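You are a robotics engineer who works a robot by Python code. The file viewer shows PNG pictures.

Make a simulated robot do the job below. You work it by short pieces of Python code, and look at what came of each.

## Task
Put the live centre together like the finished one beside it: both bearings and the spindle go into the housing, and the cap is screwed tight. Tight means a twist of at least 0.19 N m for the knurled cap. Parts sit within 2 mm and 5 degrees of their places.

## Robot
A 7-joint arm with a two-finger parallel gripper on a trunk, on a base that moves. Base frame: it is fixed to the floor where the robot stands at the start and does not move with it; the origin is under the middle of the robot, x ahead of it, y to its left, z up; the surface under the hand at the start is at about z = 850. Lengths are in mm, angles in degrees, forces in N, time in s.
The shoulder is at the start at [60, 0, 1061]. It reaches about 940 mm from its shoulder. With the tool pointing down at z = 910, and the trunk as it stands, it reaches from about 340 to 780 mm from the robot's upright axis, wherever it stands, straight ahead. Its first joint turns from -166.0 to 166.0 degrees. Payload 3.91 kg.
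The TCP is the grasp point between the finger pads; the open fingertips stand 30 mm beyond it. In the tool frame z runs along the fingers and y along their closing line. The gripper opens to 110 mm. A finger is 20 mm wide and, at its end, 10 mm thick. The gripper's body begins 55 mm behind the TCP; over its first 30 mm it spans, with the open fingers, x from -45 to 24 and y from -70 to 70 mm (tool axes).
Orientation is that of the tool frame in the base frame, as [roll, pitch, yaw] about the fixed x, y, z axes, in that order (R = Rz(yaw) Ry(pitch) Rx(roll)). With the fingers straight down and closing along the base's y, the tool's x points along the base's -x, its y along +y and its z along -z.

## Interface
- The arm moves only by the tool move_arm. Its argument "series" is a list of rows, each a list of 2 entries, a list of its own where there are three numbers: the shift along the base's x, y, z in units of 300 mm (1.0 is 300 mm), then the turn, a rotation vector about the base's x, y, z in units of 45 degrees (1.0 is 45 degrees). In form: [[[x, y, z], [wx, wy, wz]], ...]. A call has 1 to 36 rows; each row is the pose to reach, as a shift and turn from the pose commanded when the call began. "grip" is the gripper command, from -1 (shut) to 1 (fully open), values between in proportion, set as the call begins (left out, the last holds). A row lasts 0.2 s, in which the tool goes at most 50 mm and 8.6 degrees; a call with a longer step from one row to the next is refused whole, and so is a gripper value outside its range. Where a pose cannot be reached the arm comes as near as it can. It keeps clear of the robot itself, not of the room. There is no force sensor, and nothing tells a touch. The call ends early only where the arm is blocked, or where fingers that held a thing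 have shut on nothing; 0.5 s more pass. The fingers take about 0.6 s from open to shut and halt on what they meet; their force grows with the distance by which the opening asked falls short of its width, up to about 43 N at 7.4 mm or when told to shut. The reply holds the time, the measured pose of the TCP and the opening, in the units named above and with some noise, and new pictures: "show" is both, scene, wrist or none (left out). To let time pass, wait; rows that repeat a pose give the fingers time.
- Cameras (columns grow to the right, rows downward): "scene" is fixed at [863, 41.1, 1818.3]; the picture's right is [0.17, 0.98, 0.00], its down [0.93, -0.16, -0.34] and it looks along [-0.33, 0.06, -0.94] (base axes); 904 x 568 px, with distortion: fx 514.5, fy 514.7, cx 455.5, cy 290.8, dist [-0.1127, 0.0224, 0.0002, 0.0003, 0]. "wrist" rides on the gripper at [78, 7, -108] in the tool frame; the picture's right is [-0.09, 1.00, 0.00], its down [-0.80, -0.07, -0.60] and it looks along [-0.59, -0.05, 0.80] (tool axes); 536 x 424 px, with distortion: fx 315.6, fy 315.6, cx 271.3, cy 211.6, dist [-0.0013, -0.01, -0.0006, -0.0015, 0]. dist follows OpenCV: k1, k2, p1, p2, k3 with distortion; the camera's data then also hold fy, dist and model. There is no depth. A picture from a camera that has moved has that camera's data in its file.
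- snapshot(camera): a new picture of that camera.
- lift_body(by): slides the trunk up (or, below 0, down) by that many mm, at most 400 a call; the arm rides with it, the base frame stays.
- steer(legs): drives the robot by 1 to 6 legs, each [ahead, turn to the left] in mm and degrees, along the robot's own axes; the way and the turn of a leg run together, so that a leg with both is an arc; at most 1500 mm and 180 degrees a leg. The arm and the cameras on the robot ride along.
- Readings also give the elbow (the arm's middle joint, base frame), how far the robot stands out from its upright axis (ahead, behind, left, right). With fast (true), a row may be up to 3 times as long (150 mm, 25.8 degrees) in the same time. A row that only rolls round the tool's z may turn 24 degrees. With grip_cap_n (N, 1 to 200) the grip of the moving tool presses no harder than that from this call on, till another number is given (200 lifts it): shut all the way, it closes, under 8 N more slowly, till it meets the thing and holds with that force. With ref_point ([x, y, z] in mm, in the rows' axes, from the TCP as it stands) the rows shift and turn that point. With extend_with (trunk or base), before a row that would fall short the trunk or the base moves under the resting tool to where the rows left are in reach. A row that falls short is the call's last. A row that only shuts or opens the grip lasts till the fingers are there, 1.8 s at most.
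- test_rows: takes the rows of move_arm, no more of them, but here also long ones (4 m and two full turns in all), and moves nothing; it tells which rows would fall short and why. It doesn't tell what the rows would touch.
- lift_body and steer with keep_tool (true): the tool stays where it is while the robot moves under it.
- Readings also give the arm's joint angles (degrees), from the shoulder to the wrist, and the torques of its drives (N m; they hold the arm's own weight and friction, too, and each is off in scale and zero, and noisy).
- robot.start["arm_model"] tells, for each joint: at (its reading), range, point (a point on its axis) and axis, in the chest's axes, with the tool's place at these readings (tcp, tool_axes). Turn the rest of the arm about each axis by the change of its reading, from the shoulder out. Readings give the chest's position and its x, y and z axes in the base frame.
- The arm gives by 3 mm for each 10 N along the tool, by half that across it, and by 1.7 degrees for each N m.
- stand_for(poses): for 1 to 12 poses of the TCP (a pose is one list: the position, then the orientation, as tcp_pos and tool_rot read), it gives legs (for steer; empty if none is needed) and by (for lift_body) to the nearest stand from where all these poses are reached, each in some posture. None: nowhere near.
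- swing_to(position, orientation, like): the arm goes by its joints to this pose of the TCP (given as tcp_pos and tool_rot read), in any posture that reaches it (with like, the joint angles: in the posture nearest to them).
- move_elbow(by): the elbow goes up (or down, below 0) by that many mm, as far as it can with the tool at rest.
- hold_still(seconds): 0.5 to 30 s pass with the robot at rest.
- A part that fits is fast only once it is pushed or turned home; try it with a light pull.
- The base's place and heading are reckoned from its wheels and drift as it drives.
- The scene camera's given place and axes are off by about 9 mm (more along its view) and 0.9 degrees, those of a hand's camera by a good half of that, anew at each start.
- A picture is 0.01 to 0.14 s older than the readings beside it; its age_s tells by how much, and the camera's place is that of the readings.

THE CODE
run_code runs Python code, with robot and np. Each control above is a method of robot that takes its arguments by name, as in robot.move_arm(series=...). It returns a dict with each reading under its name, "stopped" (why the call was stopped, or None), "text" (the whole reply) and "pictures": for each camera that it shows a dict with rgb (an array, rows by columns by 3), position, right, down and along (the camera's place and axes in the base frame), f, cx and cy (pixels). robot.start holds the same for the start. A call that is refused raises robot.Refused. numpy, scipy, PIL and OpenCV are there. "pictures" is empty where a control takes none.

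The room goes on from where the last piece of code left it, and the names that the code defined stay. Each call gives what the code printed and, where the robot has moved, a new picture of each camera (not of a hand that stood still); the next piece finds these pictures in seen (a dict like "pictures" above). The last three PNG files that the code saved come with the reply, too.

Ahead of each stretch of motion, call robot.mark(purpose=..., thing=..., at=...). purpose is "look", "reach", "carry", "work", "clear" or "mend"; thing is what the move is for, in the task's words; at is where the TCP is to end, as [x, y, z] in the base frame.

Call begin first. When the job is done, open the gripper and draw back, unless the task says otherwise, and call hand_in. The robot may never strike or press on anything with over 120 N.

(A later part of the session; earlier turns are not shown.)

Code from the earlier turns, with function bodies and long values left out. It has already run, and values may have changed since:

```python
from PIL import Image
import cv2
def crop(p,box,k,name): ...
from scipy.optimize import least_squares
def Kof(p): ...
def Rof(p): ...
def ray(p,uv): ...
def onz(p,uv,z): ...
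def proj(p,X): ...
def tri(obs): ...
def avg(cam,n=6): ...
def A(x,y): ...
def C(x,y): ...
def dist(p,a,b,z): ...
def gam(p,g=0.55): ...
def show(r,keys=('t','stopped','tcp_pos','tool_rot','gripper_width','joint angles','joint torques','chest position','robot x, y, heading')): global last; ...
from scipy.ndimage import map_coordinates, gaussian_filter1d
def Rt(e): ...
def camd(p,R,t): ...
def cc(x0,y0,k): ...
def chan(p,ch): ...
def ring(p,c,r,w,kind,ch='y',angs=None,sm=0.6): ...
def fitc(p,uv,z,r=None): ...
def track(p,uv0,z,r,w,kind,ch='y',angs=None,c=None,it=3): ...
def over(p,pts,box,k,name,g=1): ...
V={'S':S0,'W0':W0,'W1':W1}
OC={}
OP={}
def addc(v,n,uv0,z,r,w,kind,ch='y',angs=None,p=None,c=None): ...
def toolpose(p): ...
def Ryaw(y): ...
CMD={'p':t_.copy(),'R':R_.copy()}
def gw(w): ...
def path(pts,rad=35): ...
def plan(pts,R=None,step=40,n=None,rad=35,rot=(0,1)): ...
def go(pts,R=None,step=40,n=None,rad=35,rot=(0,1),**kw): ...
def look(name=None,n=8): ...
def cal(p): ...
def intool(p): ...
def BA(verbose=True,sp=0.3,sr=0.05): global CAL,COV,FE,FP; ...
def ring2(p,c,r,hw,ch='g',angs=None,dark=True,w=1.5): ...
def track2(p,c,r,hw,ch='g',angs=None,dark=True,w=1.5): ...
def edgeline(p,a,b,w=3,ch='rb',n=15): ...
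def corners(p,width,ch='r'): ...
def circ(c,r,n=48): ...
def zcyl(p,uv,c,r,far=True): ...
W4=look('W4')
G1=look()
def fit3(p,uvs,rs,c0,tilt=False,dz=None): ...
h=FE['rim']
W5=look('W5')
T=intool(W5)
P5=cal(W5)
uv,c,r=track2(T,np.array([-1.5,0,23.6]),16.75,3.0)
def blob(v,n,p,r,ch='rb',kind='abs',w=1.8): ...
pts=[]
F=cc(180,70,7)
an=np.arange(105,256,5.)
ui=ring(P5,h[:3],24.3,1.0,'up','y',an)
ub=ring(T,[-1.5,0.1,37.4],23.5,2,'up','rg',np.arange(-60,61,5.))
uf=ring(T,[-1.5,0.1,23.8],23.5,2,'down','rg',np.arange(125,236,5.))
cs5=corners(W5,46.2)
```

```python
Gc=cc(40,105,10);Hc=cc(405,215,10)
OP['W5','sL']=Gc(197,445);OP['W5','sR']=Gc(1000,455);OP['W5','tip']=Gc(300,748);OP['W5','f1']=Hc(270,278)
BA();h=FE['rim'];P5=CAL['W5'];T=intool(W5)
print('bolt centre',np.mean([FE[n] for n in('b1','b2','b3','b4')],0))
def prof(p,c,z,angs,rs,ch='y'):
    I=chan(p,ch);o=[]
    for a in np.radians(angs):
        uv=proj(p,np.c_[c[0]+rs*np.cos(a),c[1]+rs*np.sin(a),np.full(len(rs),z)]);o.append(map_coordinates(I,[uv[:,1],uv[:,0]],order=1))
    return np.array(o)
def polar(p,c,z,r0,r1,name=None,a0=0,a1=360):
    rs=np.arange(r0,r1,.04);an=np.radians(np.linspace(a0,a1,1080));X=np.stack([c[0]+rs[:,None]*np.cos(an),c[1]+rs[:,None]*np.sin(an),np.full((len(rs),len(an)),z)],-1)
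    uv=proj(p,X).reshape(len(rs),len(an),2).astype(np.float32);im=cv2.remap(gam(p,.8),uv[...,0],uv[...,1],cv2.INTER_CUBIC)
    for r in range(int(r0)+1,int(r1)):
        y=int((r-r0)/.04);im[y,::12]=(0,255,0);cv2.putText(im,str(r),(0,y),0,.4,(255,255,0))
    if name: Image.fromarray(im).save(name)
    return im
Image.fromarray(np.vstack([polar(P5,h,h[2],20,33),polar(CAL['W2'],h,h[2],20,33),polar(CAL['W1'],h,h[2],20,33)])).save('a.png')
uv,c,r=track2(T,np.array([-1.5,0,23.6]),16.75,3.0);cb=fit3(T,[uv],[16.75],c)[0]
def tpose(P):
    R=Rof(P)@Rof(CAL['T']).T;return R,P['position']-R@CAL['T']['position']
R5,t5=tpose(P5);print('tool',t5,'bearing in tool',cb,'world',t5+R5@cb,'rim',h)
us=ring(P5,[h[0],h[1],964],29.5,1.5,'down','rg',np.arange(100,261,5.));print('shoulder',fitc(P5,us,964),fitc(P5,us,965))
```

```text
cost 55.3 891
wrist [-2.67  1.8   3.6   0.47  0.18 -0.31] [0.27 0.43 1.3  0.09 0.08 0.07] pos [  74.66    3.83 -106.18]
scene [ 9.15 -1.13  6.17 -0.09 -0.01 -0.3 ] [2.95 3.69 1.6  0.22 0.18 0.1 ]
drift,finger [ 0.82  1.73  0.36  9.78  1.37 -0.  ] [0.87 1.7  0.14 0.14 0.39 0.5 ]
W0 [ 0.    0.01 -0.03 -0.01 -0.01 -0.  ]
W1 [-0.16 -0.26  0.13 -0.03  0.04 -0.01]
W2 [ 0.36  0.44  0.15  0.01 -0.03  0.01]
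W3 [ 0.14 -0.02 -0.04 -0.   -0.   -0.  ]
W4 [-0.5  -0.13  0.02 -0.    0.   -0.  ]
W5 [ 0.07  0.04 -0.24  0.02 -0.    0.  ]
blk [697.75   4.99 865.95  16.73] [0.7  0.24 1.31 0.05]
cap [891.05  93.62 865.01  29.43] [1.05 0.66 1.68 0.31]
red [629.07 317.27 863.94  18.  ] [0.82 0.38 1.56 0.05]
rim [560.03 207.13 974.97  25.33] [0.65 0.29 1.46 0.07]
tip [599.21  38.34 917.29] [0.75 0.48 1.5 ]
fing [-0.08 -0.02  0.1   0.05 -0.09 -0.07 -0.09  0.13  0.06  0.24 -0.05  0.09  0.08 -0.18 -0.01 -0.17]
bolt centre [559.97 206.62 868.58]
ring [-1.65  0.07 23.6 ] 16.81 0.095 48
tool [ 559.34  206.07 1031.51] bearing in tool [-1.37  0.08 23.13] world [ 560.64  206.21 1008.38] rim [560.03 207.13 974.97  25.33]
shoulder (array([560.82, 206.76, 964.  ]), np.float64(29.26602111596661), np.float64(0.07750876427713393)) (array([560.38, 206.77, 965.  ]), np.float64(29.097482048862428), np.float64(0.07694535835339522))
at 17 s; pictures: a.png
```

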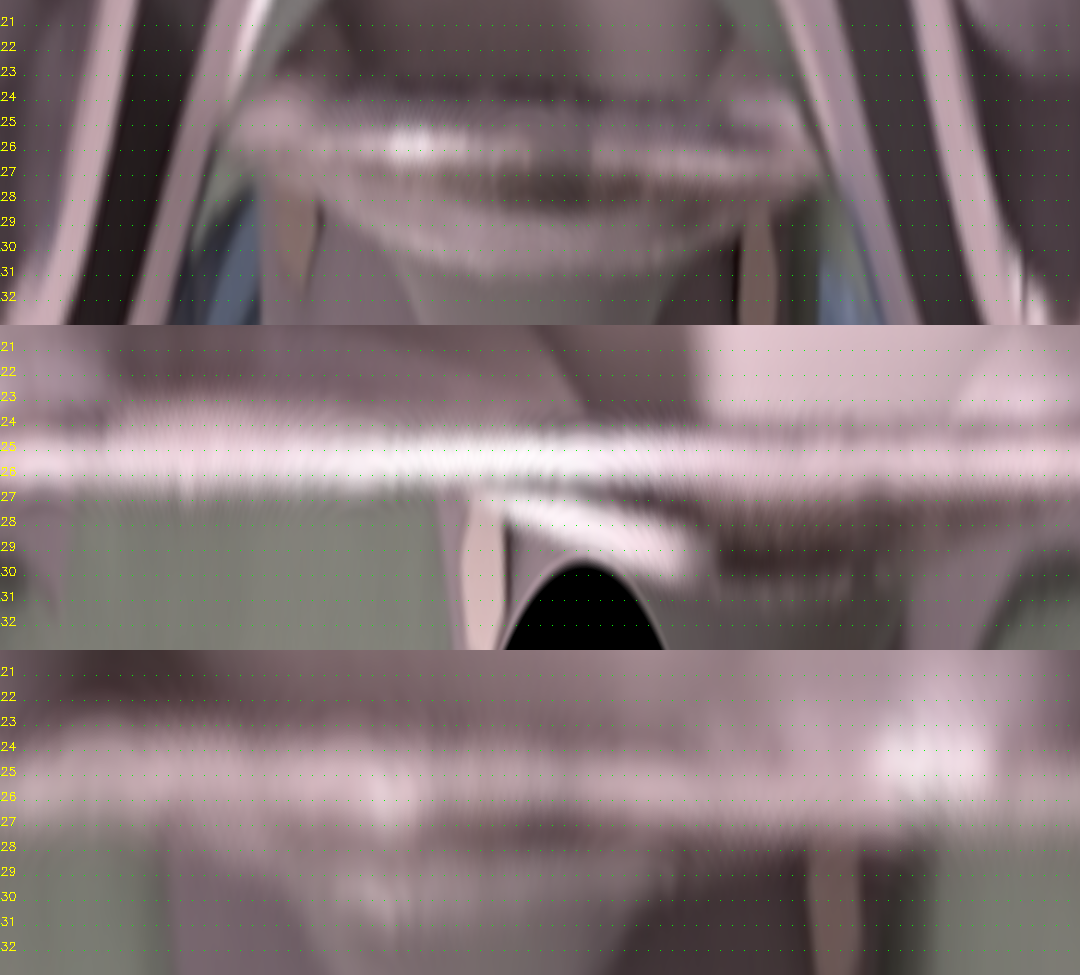

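```python
def reg(name,p=None):
    """register a wrist view above the housing on bolts / red ring; returns calibrated camera"""
    p=p or V[name];P=cal(p);obs=[]
    for n in('b1','b2'):
        X=FE[n][:3];uv,c,rr,e=track(P,None,X[2],5.6,1.8,'down','rb',c=X);obs.append(c-X)
    print('bolt offs',obs);return P
go([CMD['p']+[-.7,.55,-16.5]],n=4)
W6=look();P6=reg(None,W6);T=intool(W6)
uv,c,r=track2(T,np.array([-1.5,0,23.6]),16.75,3.0);cb=fit3(T,[uv],[16.75],c)[0]
R6,t6=tpose(P6);print('bearing in tool',cb,'world',t6+R6@cb)
us=ring(P6,[h[0],h[1],965],29.1,1.5,'down','rg',np.arange(100,261,5.));print('shoulder',fitc(P6,us,965),fitc(P6,us,965,29.1))
over(W6,[us],(200,85,360,230),8,'a.png')
polar(P6,h,h[2],20,33,'b.png');
```

```text
{'t': 18.0, 'stopped': None, 'tcp_pos': [559.2, 207.6, 1014.0], 'tool_rot': [179.9, 0.1, -180.0], 'gripper_width': 46.2, 'joint angles': [25.3, 18.4, -4.7, 133.0, 3.2, 28.6, 5.7], 'joint torques': [-0.34, -13.46, -0.32, -3.67, 0.06, -0.11, -0.01], 'chest position': [158.3, 114.4, 1159.2], 'robot x, y, heading': [161.4, 116.3, 38.5]}
tool [ 558.28  207.52 1014.2 ] [ 179.88   -0.07 -179.93] cmd [ 558.17  207.89 1015.94]
bolt offs [array([-0.42,  0.52,  0.  ]), array([-0.55,  0.29,  0.  ])]
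ring [-1.66  0.06 23.6 ] 16.82 0.095 48
bearing in tool [-1.35  0.07 23.07] world [559.61 207.65 991.13]
shoulder (array([559.86, 207.24, 965.  ]), np.float64(29.160394860632145), np.float64(0.081501613740798)) (array([559.79, 207.25, 965.  ]), 29.1, np.float64(0.08378332077479733))
at 18 s; pictures: scene, wrist, a.png, b.png
```

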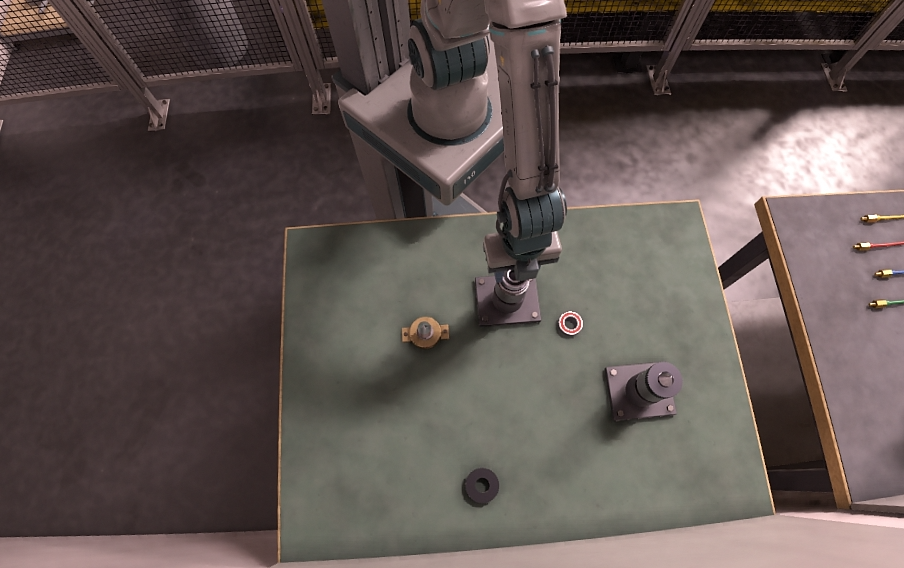

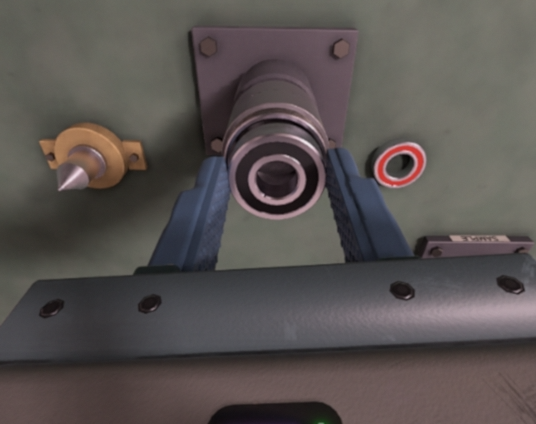

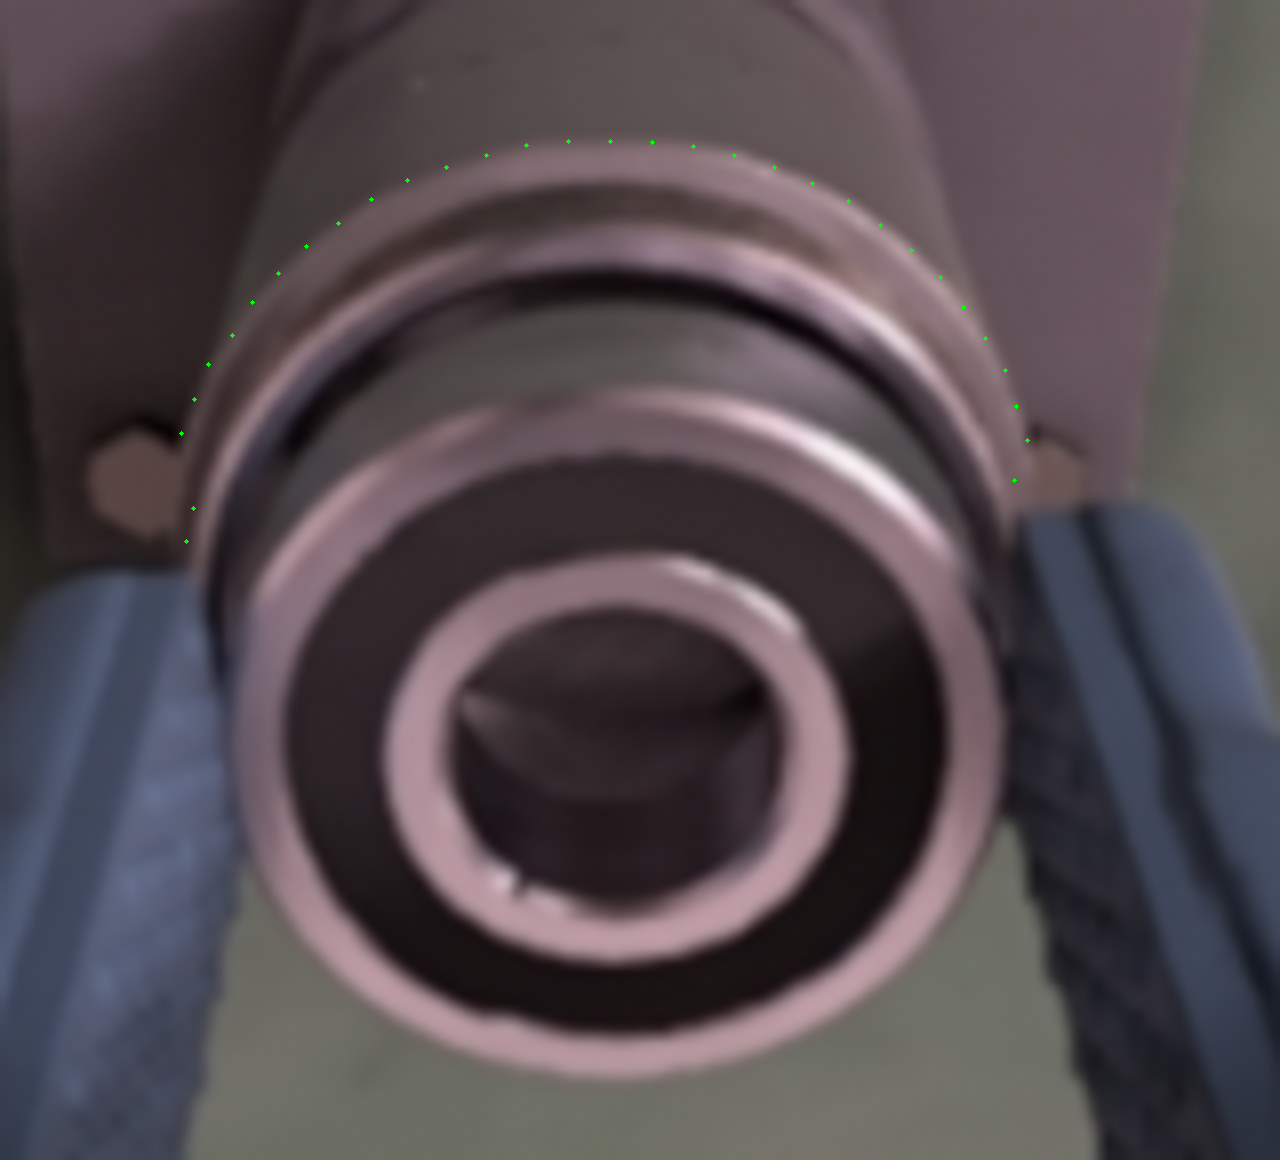

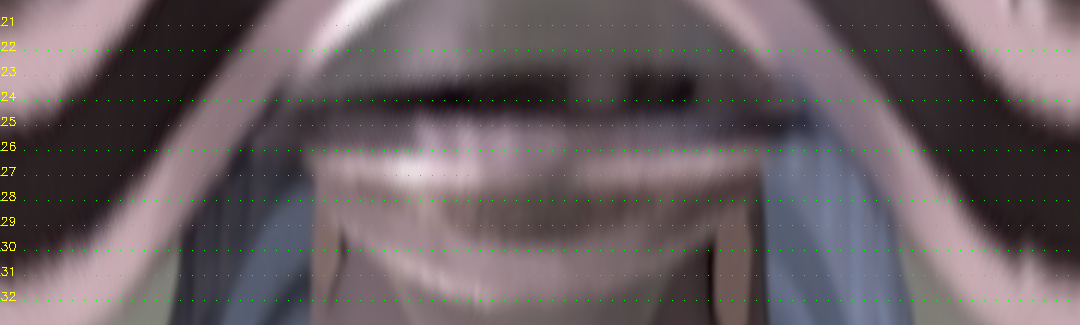

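```python
go([CMD['p']+[-.25,-.4,-7.8]],n=4)
W7=look();P7=reg(None,W7);T=intool(W7)
uv,c,r=track2(T,np.array([-1.5,0,23.6]),16.75,3.0);cb=fit3(T,[uv],[16.75],c)[0];print(fit3(T,[uv],[16.75],c,True))
R7,t7=tpose(P7);print('bearing in tool',cb,'world',t7+R7@cb)
us=ring(P7,[h[0],h[1],965],29.1,1.5,'down','rg',np.arange(110,251,5.));print('shoulder',fitc(P7,us,965),fitc(P7,us,965,29.1))
over(W7,[us],(200,85,360,230),6,'a.png')
```

```text
{'t': 19.1, 'stopped': None, 'tcp_pos': [558.4, 206.5, 1009.1], 'tool_rot': [180.0, 0.1, -180.0], 'gripper_width': 46.2, 'joint angles': [25.4, 19.4, -4.6, 133.2, 3.4, 27.5, 5.5], 'joint torques': [0.19, -12.95, -0.14, -3.63, 0.11, -0.11, -0.06], 'chest position': [158.1, 114.4, 1159.2], 'robot x, y, heading': [161.3, 116.3, 38.5]}
tool [ 558.38  207.22 1007.84] [179.95  -0.11 179.95] cmd [ 557.92  207.49 1008.14]
bolt offs [array([-0.32,  0.44,  0.  ]), array([-0.13,  0.21,  0.  ])]
ring [-1.64  0.07 23.6 ] 16.85 0.093 48
(array([-1.75,  0.06, 23.9 ]), array([-1.62, -0.14]), np.float64(0.06581796515660798))
bearing in tool [-1.2   0.09 22.85] world [559.54 207.33 984.99]
shoulder (array([561.09, 206.91, 965.  ]), np.float64(29.85012342650046), np.float64(0.09114072269295193)) (array([560.19, 206.99, 965.  ]), 29.1, np.float64(0.15865974212551492))
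at 19 s; pictures: scene, wrist, a.png
```

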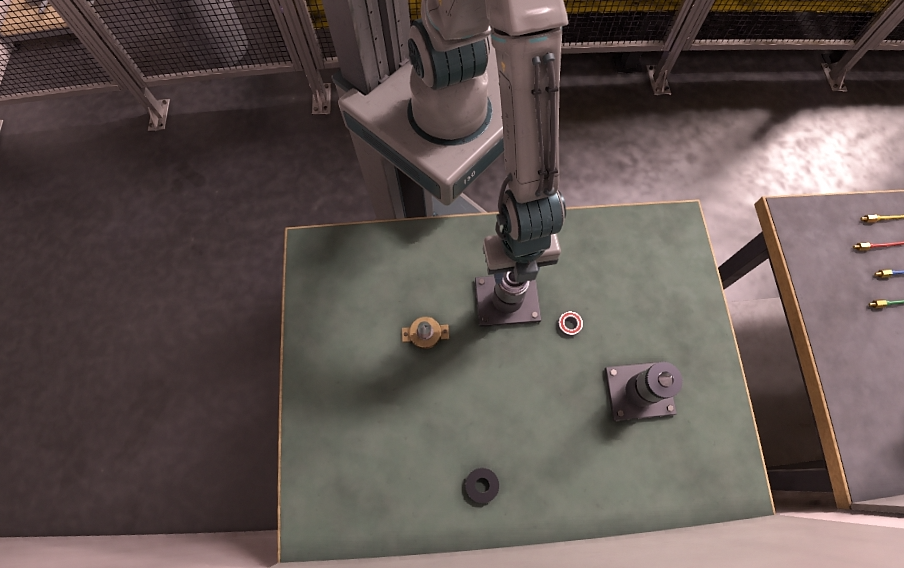

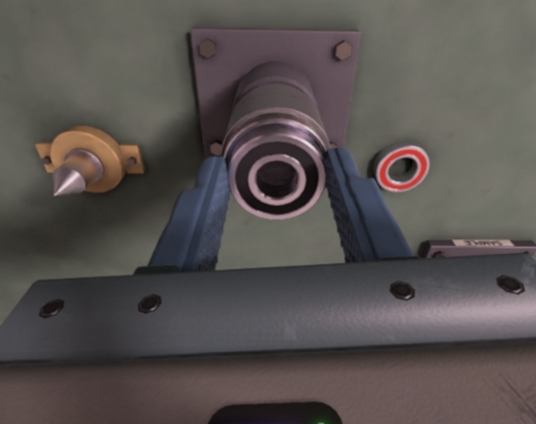

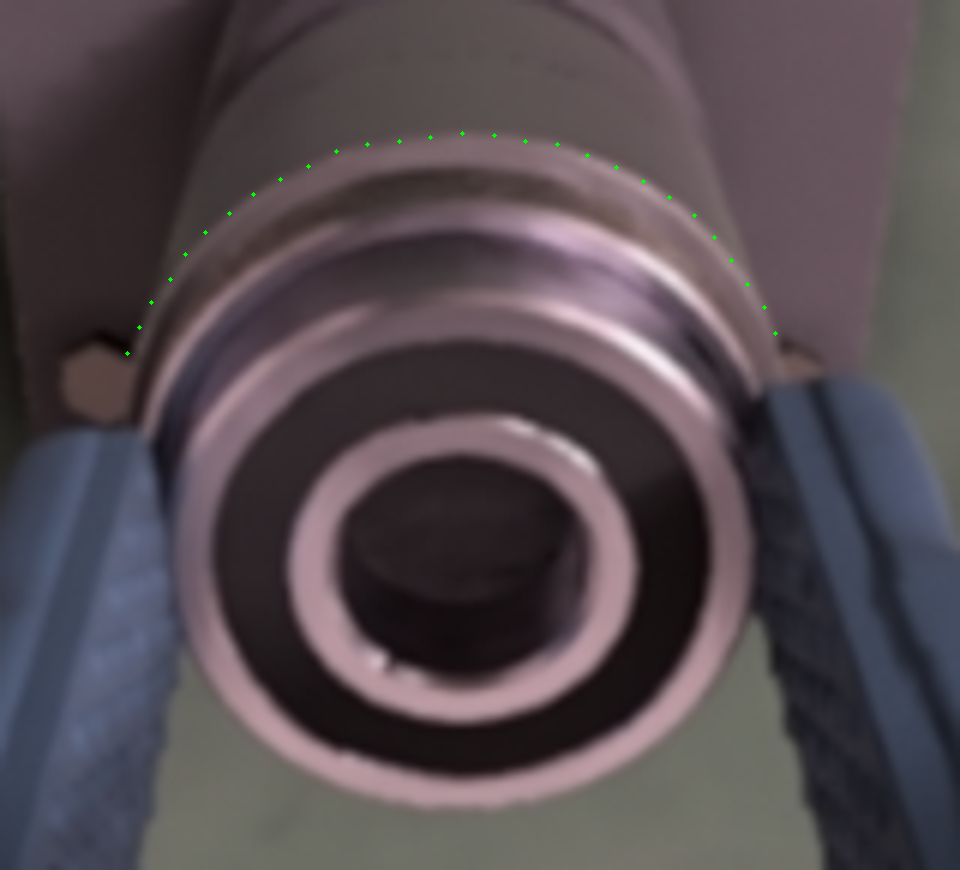

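```python
def grip(w,**kw):
    r=robot.move_arm(series=[[[0,0,0],[0,0,0]]],grip=gw(w),**kw);show(r);return r
go([CMD['p']+[0,-.1,-2.0]],n=2)
robot.mark(purpose="clear",thing="small-bore bearing",at=list(map(float,CMD['p'])))
grip(56)
W8=look();P8=reg(None,W8)
over(W8,[proj(P8,circ([h[0],206.8,957],16.75))],(200,85,360,230),6,'a.png',.8)
```

```text
{'t': 19.7, 'stopped': None, 'tcp_pos': [558.0, 205.7, 1004.8], 'tool_rot': [179.9, 0.1, -180.0], 'gripper_width': 46.2, 'joint angles': [25.5, 19.8, -4.5, 133.3, 3.5, 27.0, 5.4], 'joint torques': [-0.01, -13.63, -0.2, -4.11, 0.03, -0.04, 0.01], 'chest position': [158.3, 114.4, 1159.2], 'robot x, y, heading': [161.4, 116.3, 38.5]}
{'t': 20.3, 'stopped': None, 'tcp_pos': [558.1, 205.7, 1004.8], 'tool_rot': [180.0, 0.1, -180.0], 'gripper_width': 56.3, 'joint angles': [25.5, 19.9, -4.5, 133.2, 3.5, 27.0, 5.4], 'joint torques': [-0.02, -13.21, -0.43, -3.47, 0.03, -0.02, -0.04], 'chest position': [158.2, 114.4, 1159.3], 'robot x, y, heading': [161.4, 116.4, 38.5]}
tool [ 559.2   206.64 1003.85] [179.92  -0.1  179.99] cmd [ 557.92  207.39 1006.14]
bolt offs [array([ 0.09, -0.08,  0.  ]), array([ 0.17, -0.55,  0.  ])]
at 20 s; pictures: scene, wrist, a.png
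```

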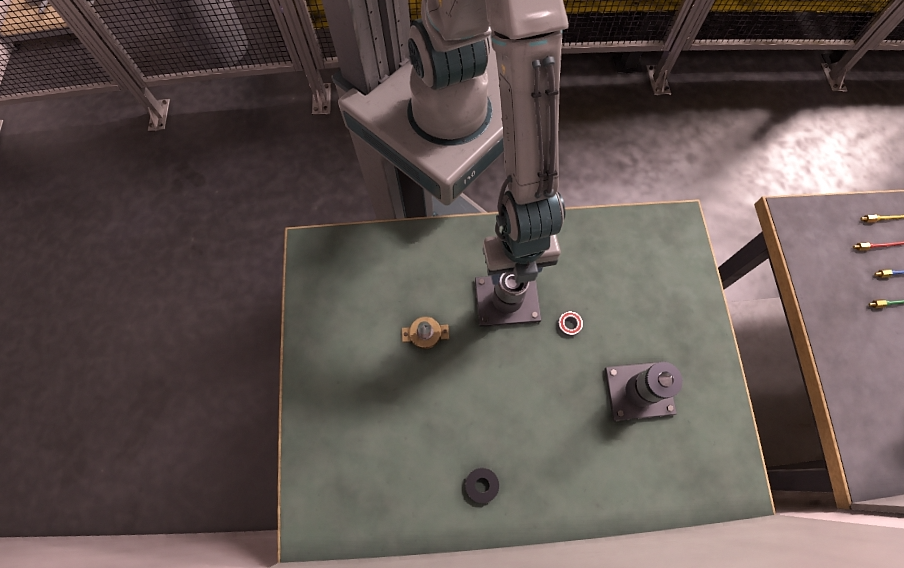

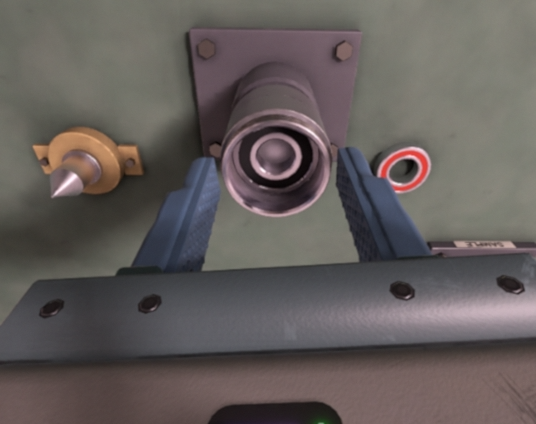

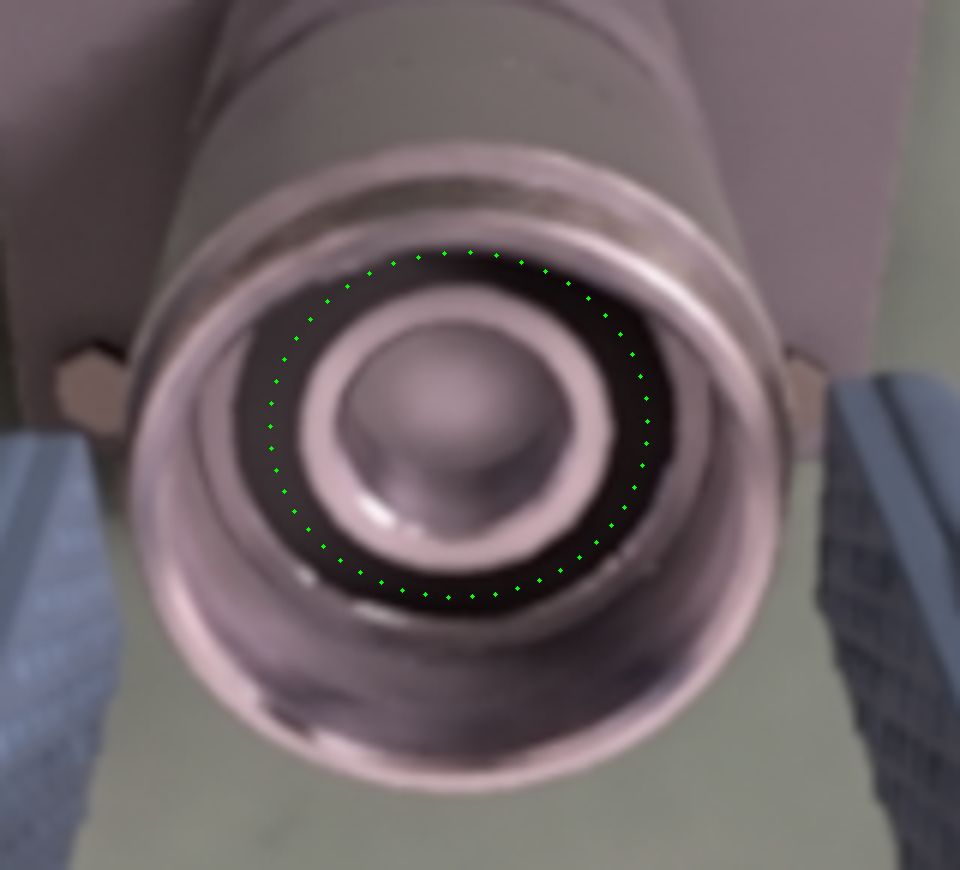

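```python
V['W8']=W8
for n in('b1','b2'): blob('W8',n,P8,5.6,'rb','down')
uv,c,r=track2(P8,np.array([h[0],206.8,957]),16.75,3.0,angs=np.arange(-120,121,7.5));print(fit3(P8,[uv],[16.75],c),fit3(P8,[uv],[16.75],c,True))
u2,c2,r2,e2=track(P8,None,957,13.85,1.3,'down','g',c=c);print(c2,r2,e2,fit3(P8,[u2],[13.8],c))
uo=ring(P8,h[:3],26.6,1.2,'down','rg',np.arange(-75,76,5.));print('far outer rim',fitc(P8,uo,h[2]))
print(corners(W8,56.3))
P5=CAL['W5'];P2=CAL['W2']
Sp=cc(100,0,11)
def fitcirc(obs,c0):
    def res(x): return np.concatenate([np.linalg.norm(onz(p,uv,x[2])[:,:2]-x[:2],axis=1)-x[3] for p,uv in obs])
    f=least_squares(res,c0);return f.x,np.abs(f.fun).mean()
print('cone base',fitcirc([(P5,[Gc(*q) for q in((281,545),(325,497),(400,481),(480,503),(545,560),(580,630),(578,690),(545,730))]),(P2,[Sp(*q) for q in((309,300),(345,207),(440,172),(540,200),(615,280),(648,390),(620,500),(520,548),(420,515))])],[599,38,895,12.5]))
print('holder top',fitcirc([(P5,[Gc(*q) for q in((248,370),(290,235),(400,162),(520,155),(650,190),(790,285),(890,420),(920,550),(860,685),(700,752))]),(P2,[Sp(*q) for q in((225,200),(285,20),(275,420),(400,595),(560,700),(700,717),(850,660),(950,510),(970,340),(915,160))])],[599,38,868,28]))
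print('collar',fitcirc([(P5,[Gc(*q) for q in((383,410),(440,340),(530,317),(620,350),(700,420),(742,510),(730,595),(670,645))]),(P2,[Sp(*q) for q in((430,145),(550,92),(660,130),(745,215),(787,340),(750,470),(640,545))])],[599,38,870,15]))
print(FE['tip'],(FE['sL']+FE['sR'])/2)
crop(W8,(25,115,155,210),10,'a.png')
polar(P8,[h[0],206.6],h[2],20,33,'b.png');
```

```text
W8 b1 [ 0.09 -0.08  0.  ] 5.68 0.13
W8 b2 [ 0.17 -0.55  0.  ] 5.47 0.13
ring [559.83 206.45 957.  ] 16.65 0.072 33
(array([560.31, 206.42, 956.03]), array([], dtype=float64), np.float64(0.07204291966414189)) (array([560.27, 206.44, 955.95]), array([-0.56,  0.31]), np.float64(0.06496087281555418))
[560.12 206.49 957.  ] 13.68584132740386 0.03287984207667716 (array([560.75, 206.46, 955.71]), array([], dtype=float64), np.float64(0.031737674556126194))
far outer rim (array([560.05, 206.72, 974.97]), np.float64(26.1948824395925), np.float64(0.031551834102135246))
[([1, -28.15, 30], array([213.69, 156.86])), ([-1, -28.15, 30], array([220.03, 192.86])), ([1, 28.15, 30], array([337.08, 147.85])), ([-1, 28.15, 30], array([335.5 , 183.64]))]
cone base (array([599.69,  37.37, 893.64,  12.6 ]), np.float64(0.13346489119443394))
holder top (array([599.82,  37.98, 864.46,  30.11]), np.float64(0.1912452115411103))
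collar (array([599.52,  37.93, 869.18,  16.22]), np.float64(0.2694964237683369))
[599.21  38.34 917.29] [599.39  37.71 860.98]
at 20 s; pictures: a.png, b.png
```

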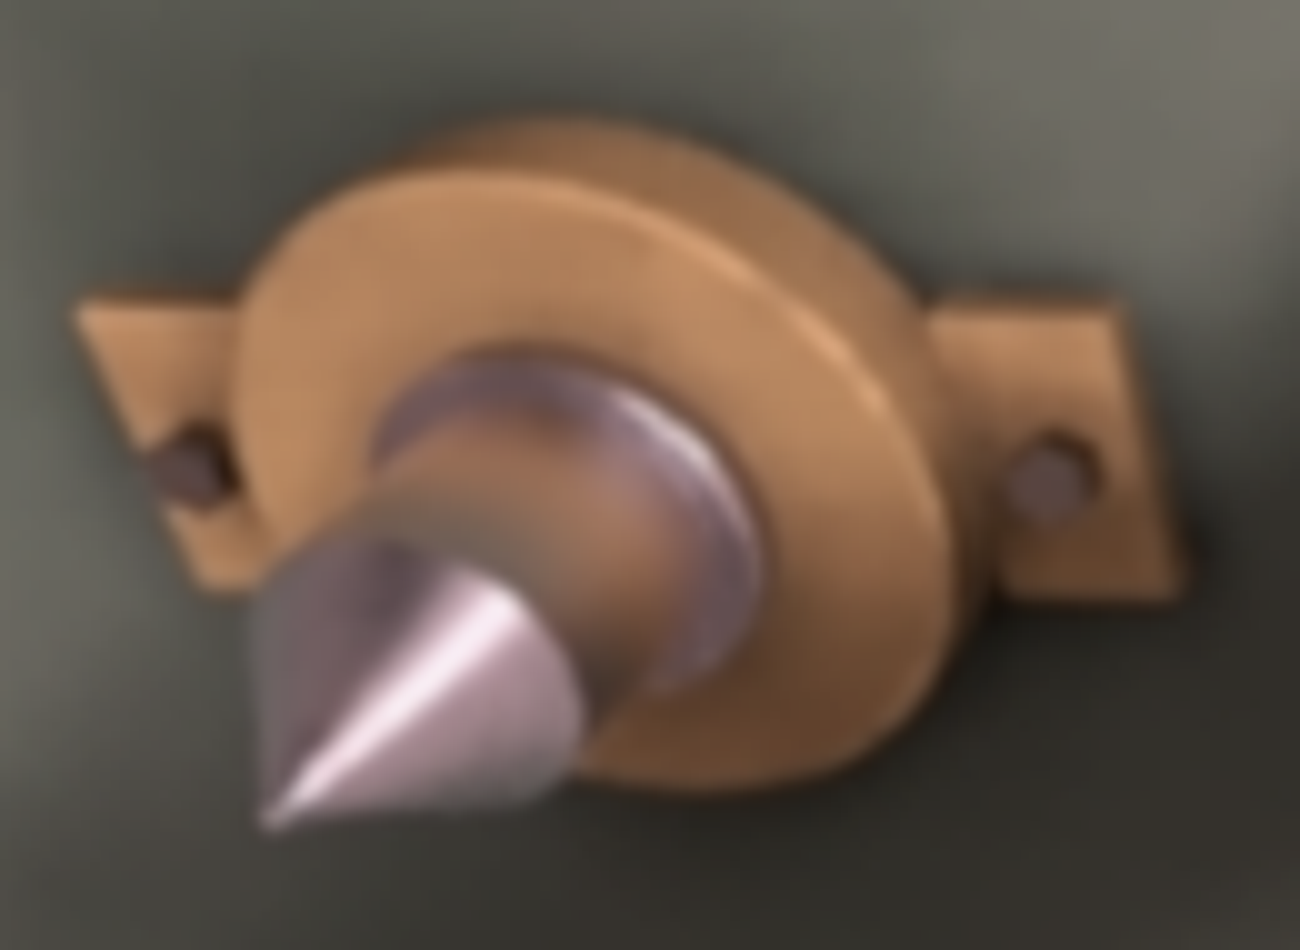

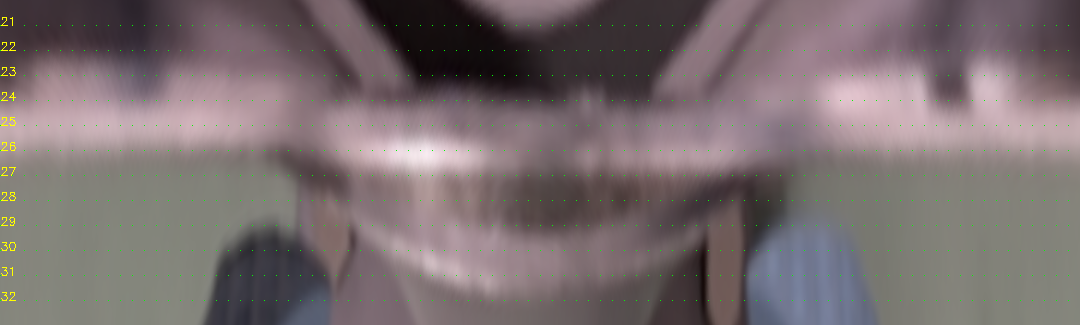

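```python
sp=np.array([599.55,37.85])
robot.mark(purpose="reach",thing="spindle",at=[sp[0],sp[1],913.5])
go([CMD['p']+[0,0,42],[sp[0]-10,sp[1]+55,1040],[sp[0]-.1,sp[1]+.6,985],[sp[0]-.1,sp[1]+.6,914.5]],rad=30,step=32)
W9=look('W9');P9=cal(W9)
over(W9,[proj(P9,circ([*sp,894.5],12.5)),proj(P9,circ([*sp,869.5],16)),proj(P9,circ([*sp,864.5],30)),proj(P9,[*sp,916.5])],(195,85,365,250),7,'a.png')
```

```text
{'t': 23.5, 'stopped': None, 'tcp_pos': [599.9, 39.2, 912.4], 'tool_rot': [179.9, 0.1, -180.0], 'gripper_width': 56.3, 'joint angles': [51.2, 37.7, -3.9, 123.8, 7.5, 18.8, -23.1], 'joint torques': [0.35, -16.66, -0.63, -2.86, 0.01, 0.04, -0.04], 'chest position': [158.2, 114.3, 1159.1], 'robot x, y, heading': [161.3, 116.3, 38.5]}
tool [601.09  37.85 913.31] [ 179.95   -0.06 -179.96] cmd [599.45  38.45 914.5 ]
at 24 s; pictures: scene, wrist, a.png
```

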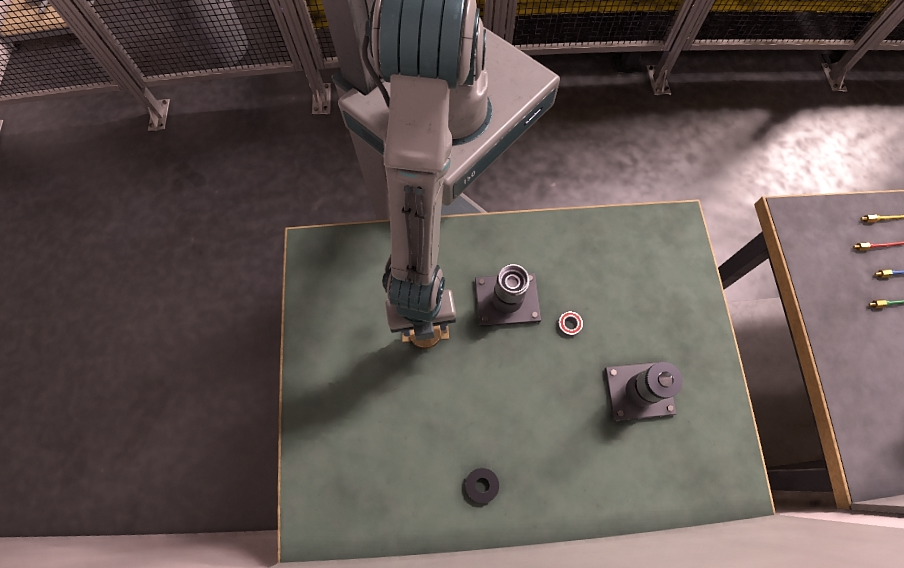

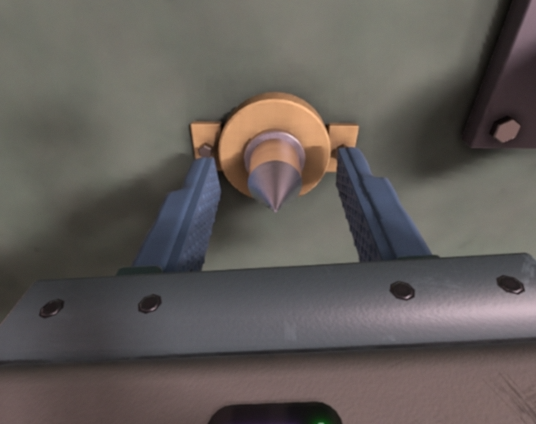

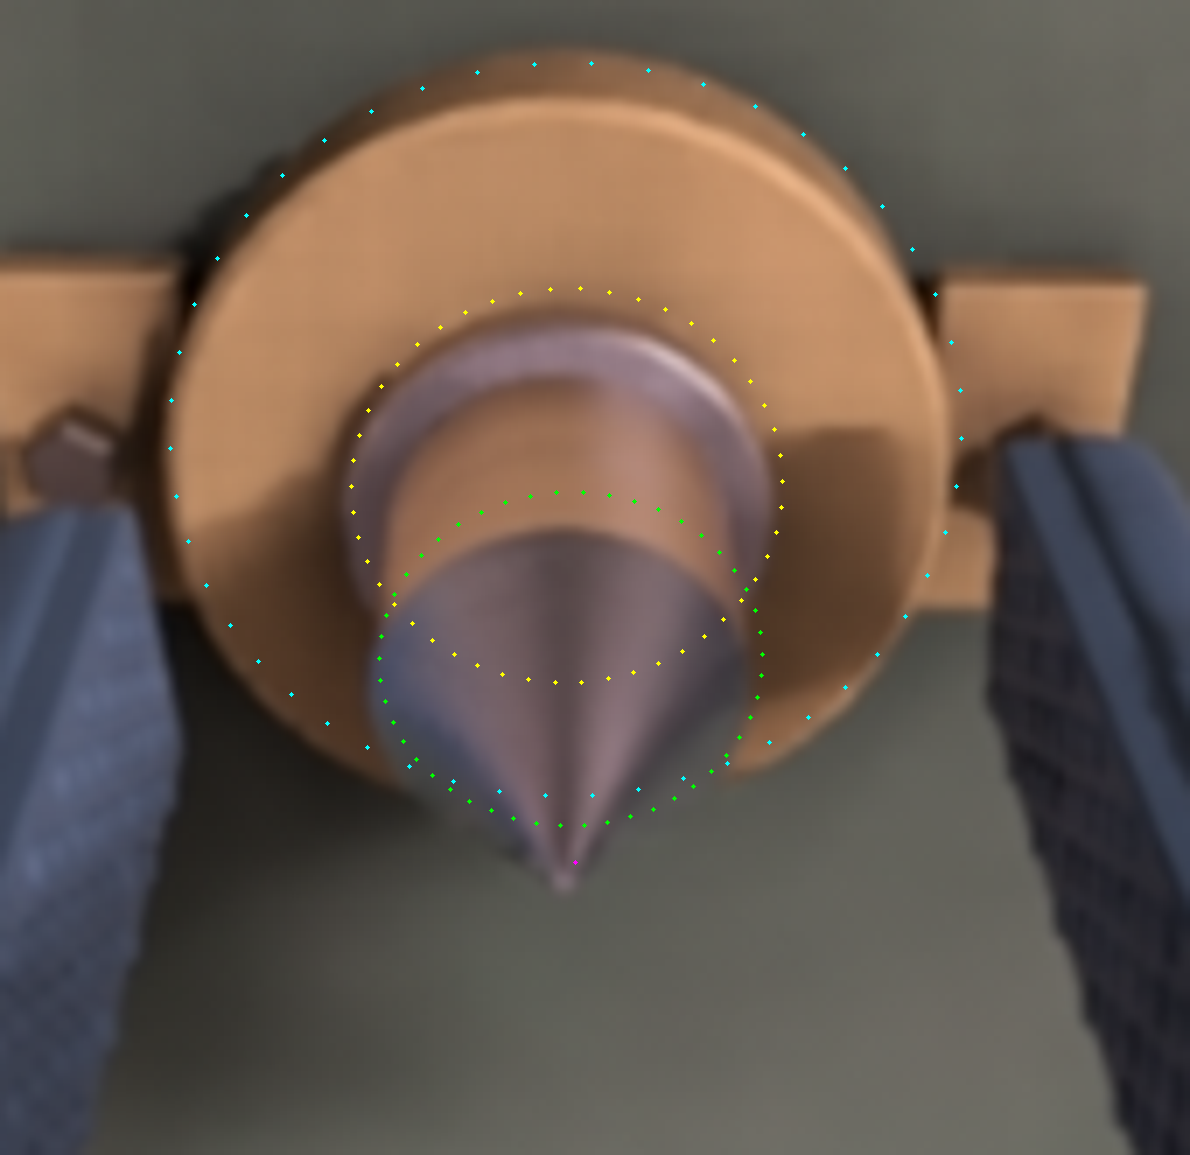

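```python
T=intool(W9);Q=cc(195,85,7)
uh=ring(T,[-.7,-.6,48.5],30,1.5,'down','r',np.r_[-150:151:7.5]);print('holder',fitc(T,uh,48.5),fit3(T,[uh],[30],[0,0,48]))
uc=ring(T,[-.7,-.6,18.8],12.5,1.5,'up','rb',np.r_[-70:71:7.]);print('cone',fitc(T,uc,18.8),fitc(T,uc,18.8,12.5))
uk=ring(T,[-.7,-.6,43],16,1.5,'up','rb',np.r_[-110:111:7.]);print('collar',fitc(T,uk,43))
ur=ring(T,[-.7,-.6,42.5],12.5,1.5,'down','rb',np.r_[-80:81:7.]);print('root',fitc(T,ur,42.5),fitc(T,ur,42.5,12.5))
print('tip',onz(T,Q(564,886),-2.5))
over(W9,[uh,uc,uk,ur],(195,85,365,250),6,'a.png')
```

```text
holder (array([-0.77, -0.8 , 48.5 ]), np.float64(30.060399923898917), np.float64(0.10527847858136852)) (array([-0.62, -0.8 , 48.18]), array([], dtype=float64), np.float64(0.1006644753301309))
cone (array([-0.9 , -0.92, 18.8 ]), np.float64(12.46671853113441), np.float64(0.03021271546215587)) (array([-0.94, -0.92, 18.8 ]), 12.5, np.float64(0.026171821931663786))
collar (array([-0.76, -0.93, 43.  ]), np.float64(16.128440309261343), np.float64(0.06392610540897259))
root (array([-0.73, -0.84, 42.5 ]), np.float64(12.21174429198486), np.float64(0.04072680595610301)) (array([-1.09, -0.81, 42.5 ]), 12.5, np.float64(0.07749558756775521))
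tip [-0.6 -0.8 -2.5]
at 24 s; pictures: a.png
```

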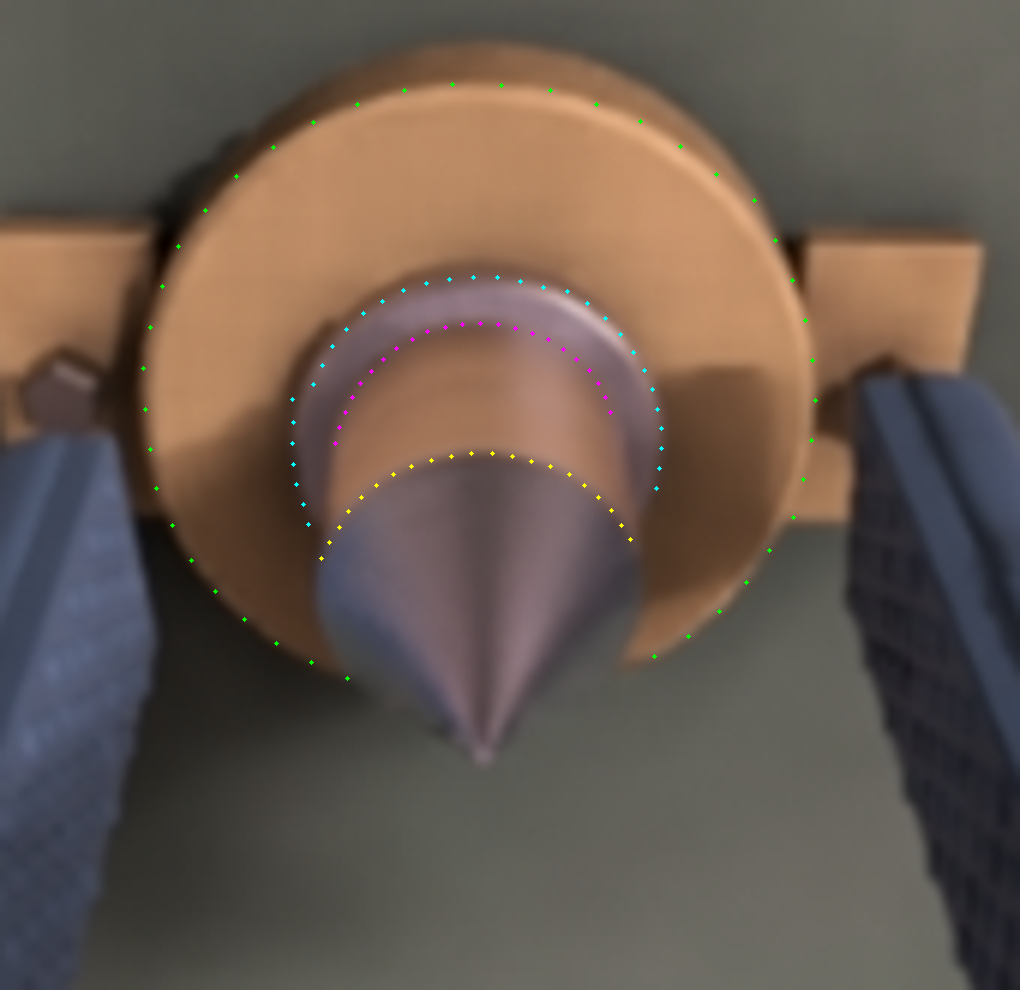

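```python
def spin(p,tag=''):
    T=intool(p)
    uc=ring(T,[-.5,0,18.8],12.5,1.8,'abs','rb',np.r_[-63:64:7.]);uk=ring(T,[-.5,0,43],16.1,1.5,'abs','y',np.r_[-63:64:7.])
    print(tag,'cone',fitc(T,uc,18.8,12.5),'collar',fitc(T,uk,43,16.1));return uc,uk
r=go([CMD['p']+[.5,-.9,0]],n=3,grip=-1,grip_cap_n=25)
if r['gripper_width']>26: r=grip(0)
G2=look();spin(G2)
if 21<r['gripper_width']<26:
    hb=np.array([560.15,206.5])
    robot.mark(purpose="carry",thing="spindle into the bearing in the housing",at=[559.6,206.5,1005.5])
    go([CMD['p']+[0,0,165],[hb[0]-.8,hb[1]+.6,1085],[hb[0]-.8,hb[1]+.6,1025]],rad=55,step=32)
    Wa=look();Pa=reg(None,Wa);pts=spin(Wa)
    over(Wa,pts,(195,75,365,240),7,'a.png')
    crop(avg('scene',4),(470,235,560,325),10,'b.png')
```

```text
{'t': 25.5, 'stopped': None, 'tcp_pos': [600.1, 38.0, 912.3], 'tool_rot': [179.9, 0.0, -180.0], 'gripper_width': 24.3, 'joint angles': [51.3, 37.8, -3.9, 123.5, 7.4, 19.1, -23.1], 'joint torques': [-0.16, -16.93, -0.55, -3.11, 0.05, -0.37, -0.01], 'chest position': [158.1, 114.3, 1159.1], 'robot x, y, heading': [161.3, 116.3, 38.5]}
tool [599.94  37.94 912.63] [ 179.92   -0.19 -180.  ] cmd [599.95  37.55 914.5 ]
 cone (array([-0.47, -0.04, 18.8 ]), 12.5, np.float64(0.04231133671546772)) collar (array([-0.36, -0.32, 43.  ]), 16.1, np.float64(0.3647678618068664))
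{'t': 29.3, 'stopped': None, 'tcp_pos': [560.5, 205.2, 1024.0], 'tool_rot': [179.9, 0.0, -180.0], 'gripper_width': 24.3, 'joint angles': [28.1, 17.1, -1.9, 132.3, 1.2, 30.7, 7.4], 'joint torques': [0.01, -13.76, -0.3, -4.12, 0.04, 0.01, -0.03], 'chest position': [158.4, 114.4, 1159.1], 'robot x, y, heading': [161.4, 116.3, 38.5]}
tool [ 559.96  205.99 1024.93] [179.95  -0.12 179.93] cmd [ 559.35  207.1  1025.  ]
bolt offs [array([-1.06,  0.02,  0.  ]), array([-0.74, -0.07,  0.  ])]
 cone (array([-0.3, -0.3, 18.8]), 12.5, np.float64(0.21982255930960726)) collar (array([-0.35,  0.15, 43.  ]), 16.1, np.float64(0.16703364538463816))
at 29 s; pictures: scene, wrist, a.png, b.png
```

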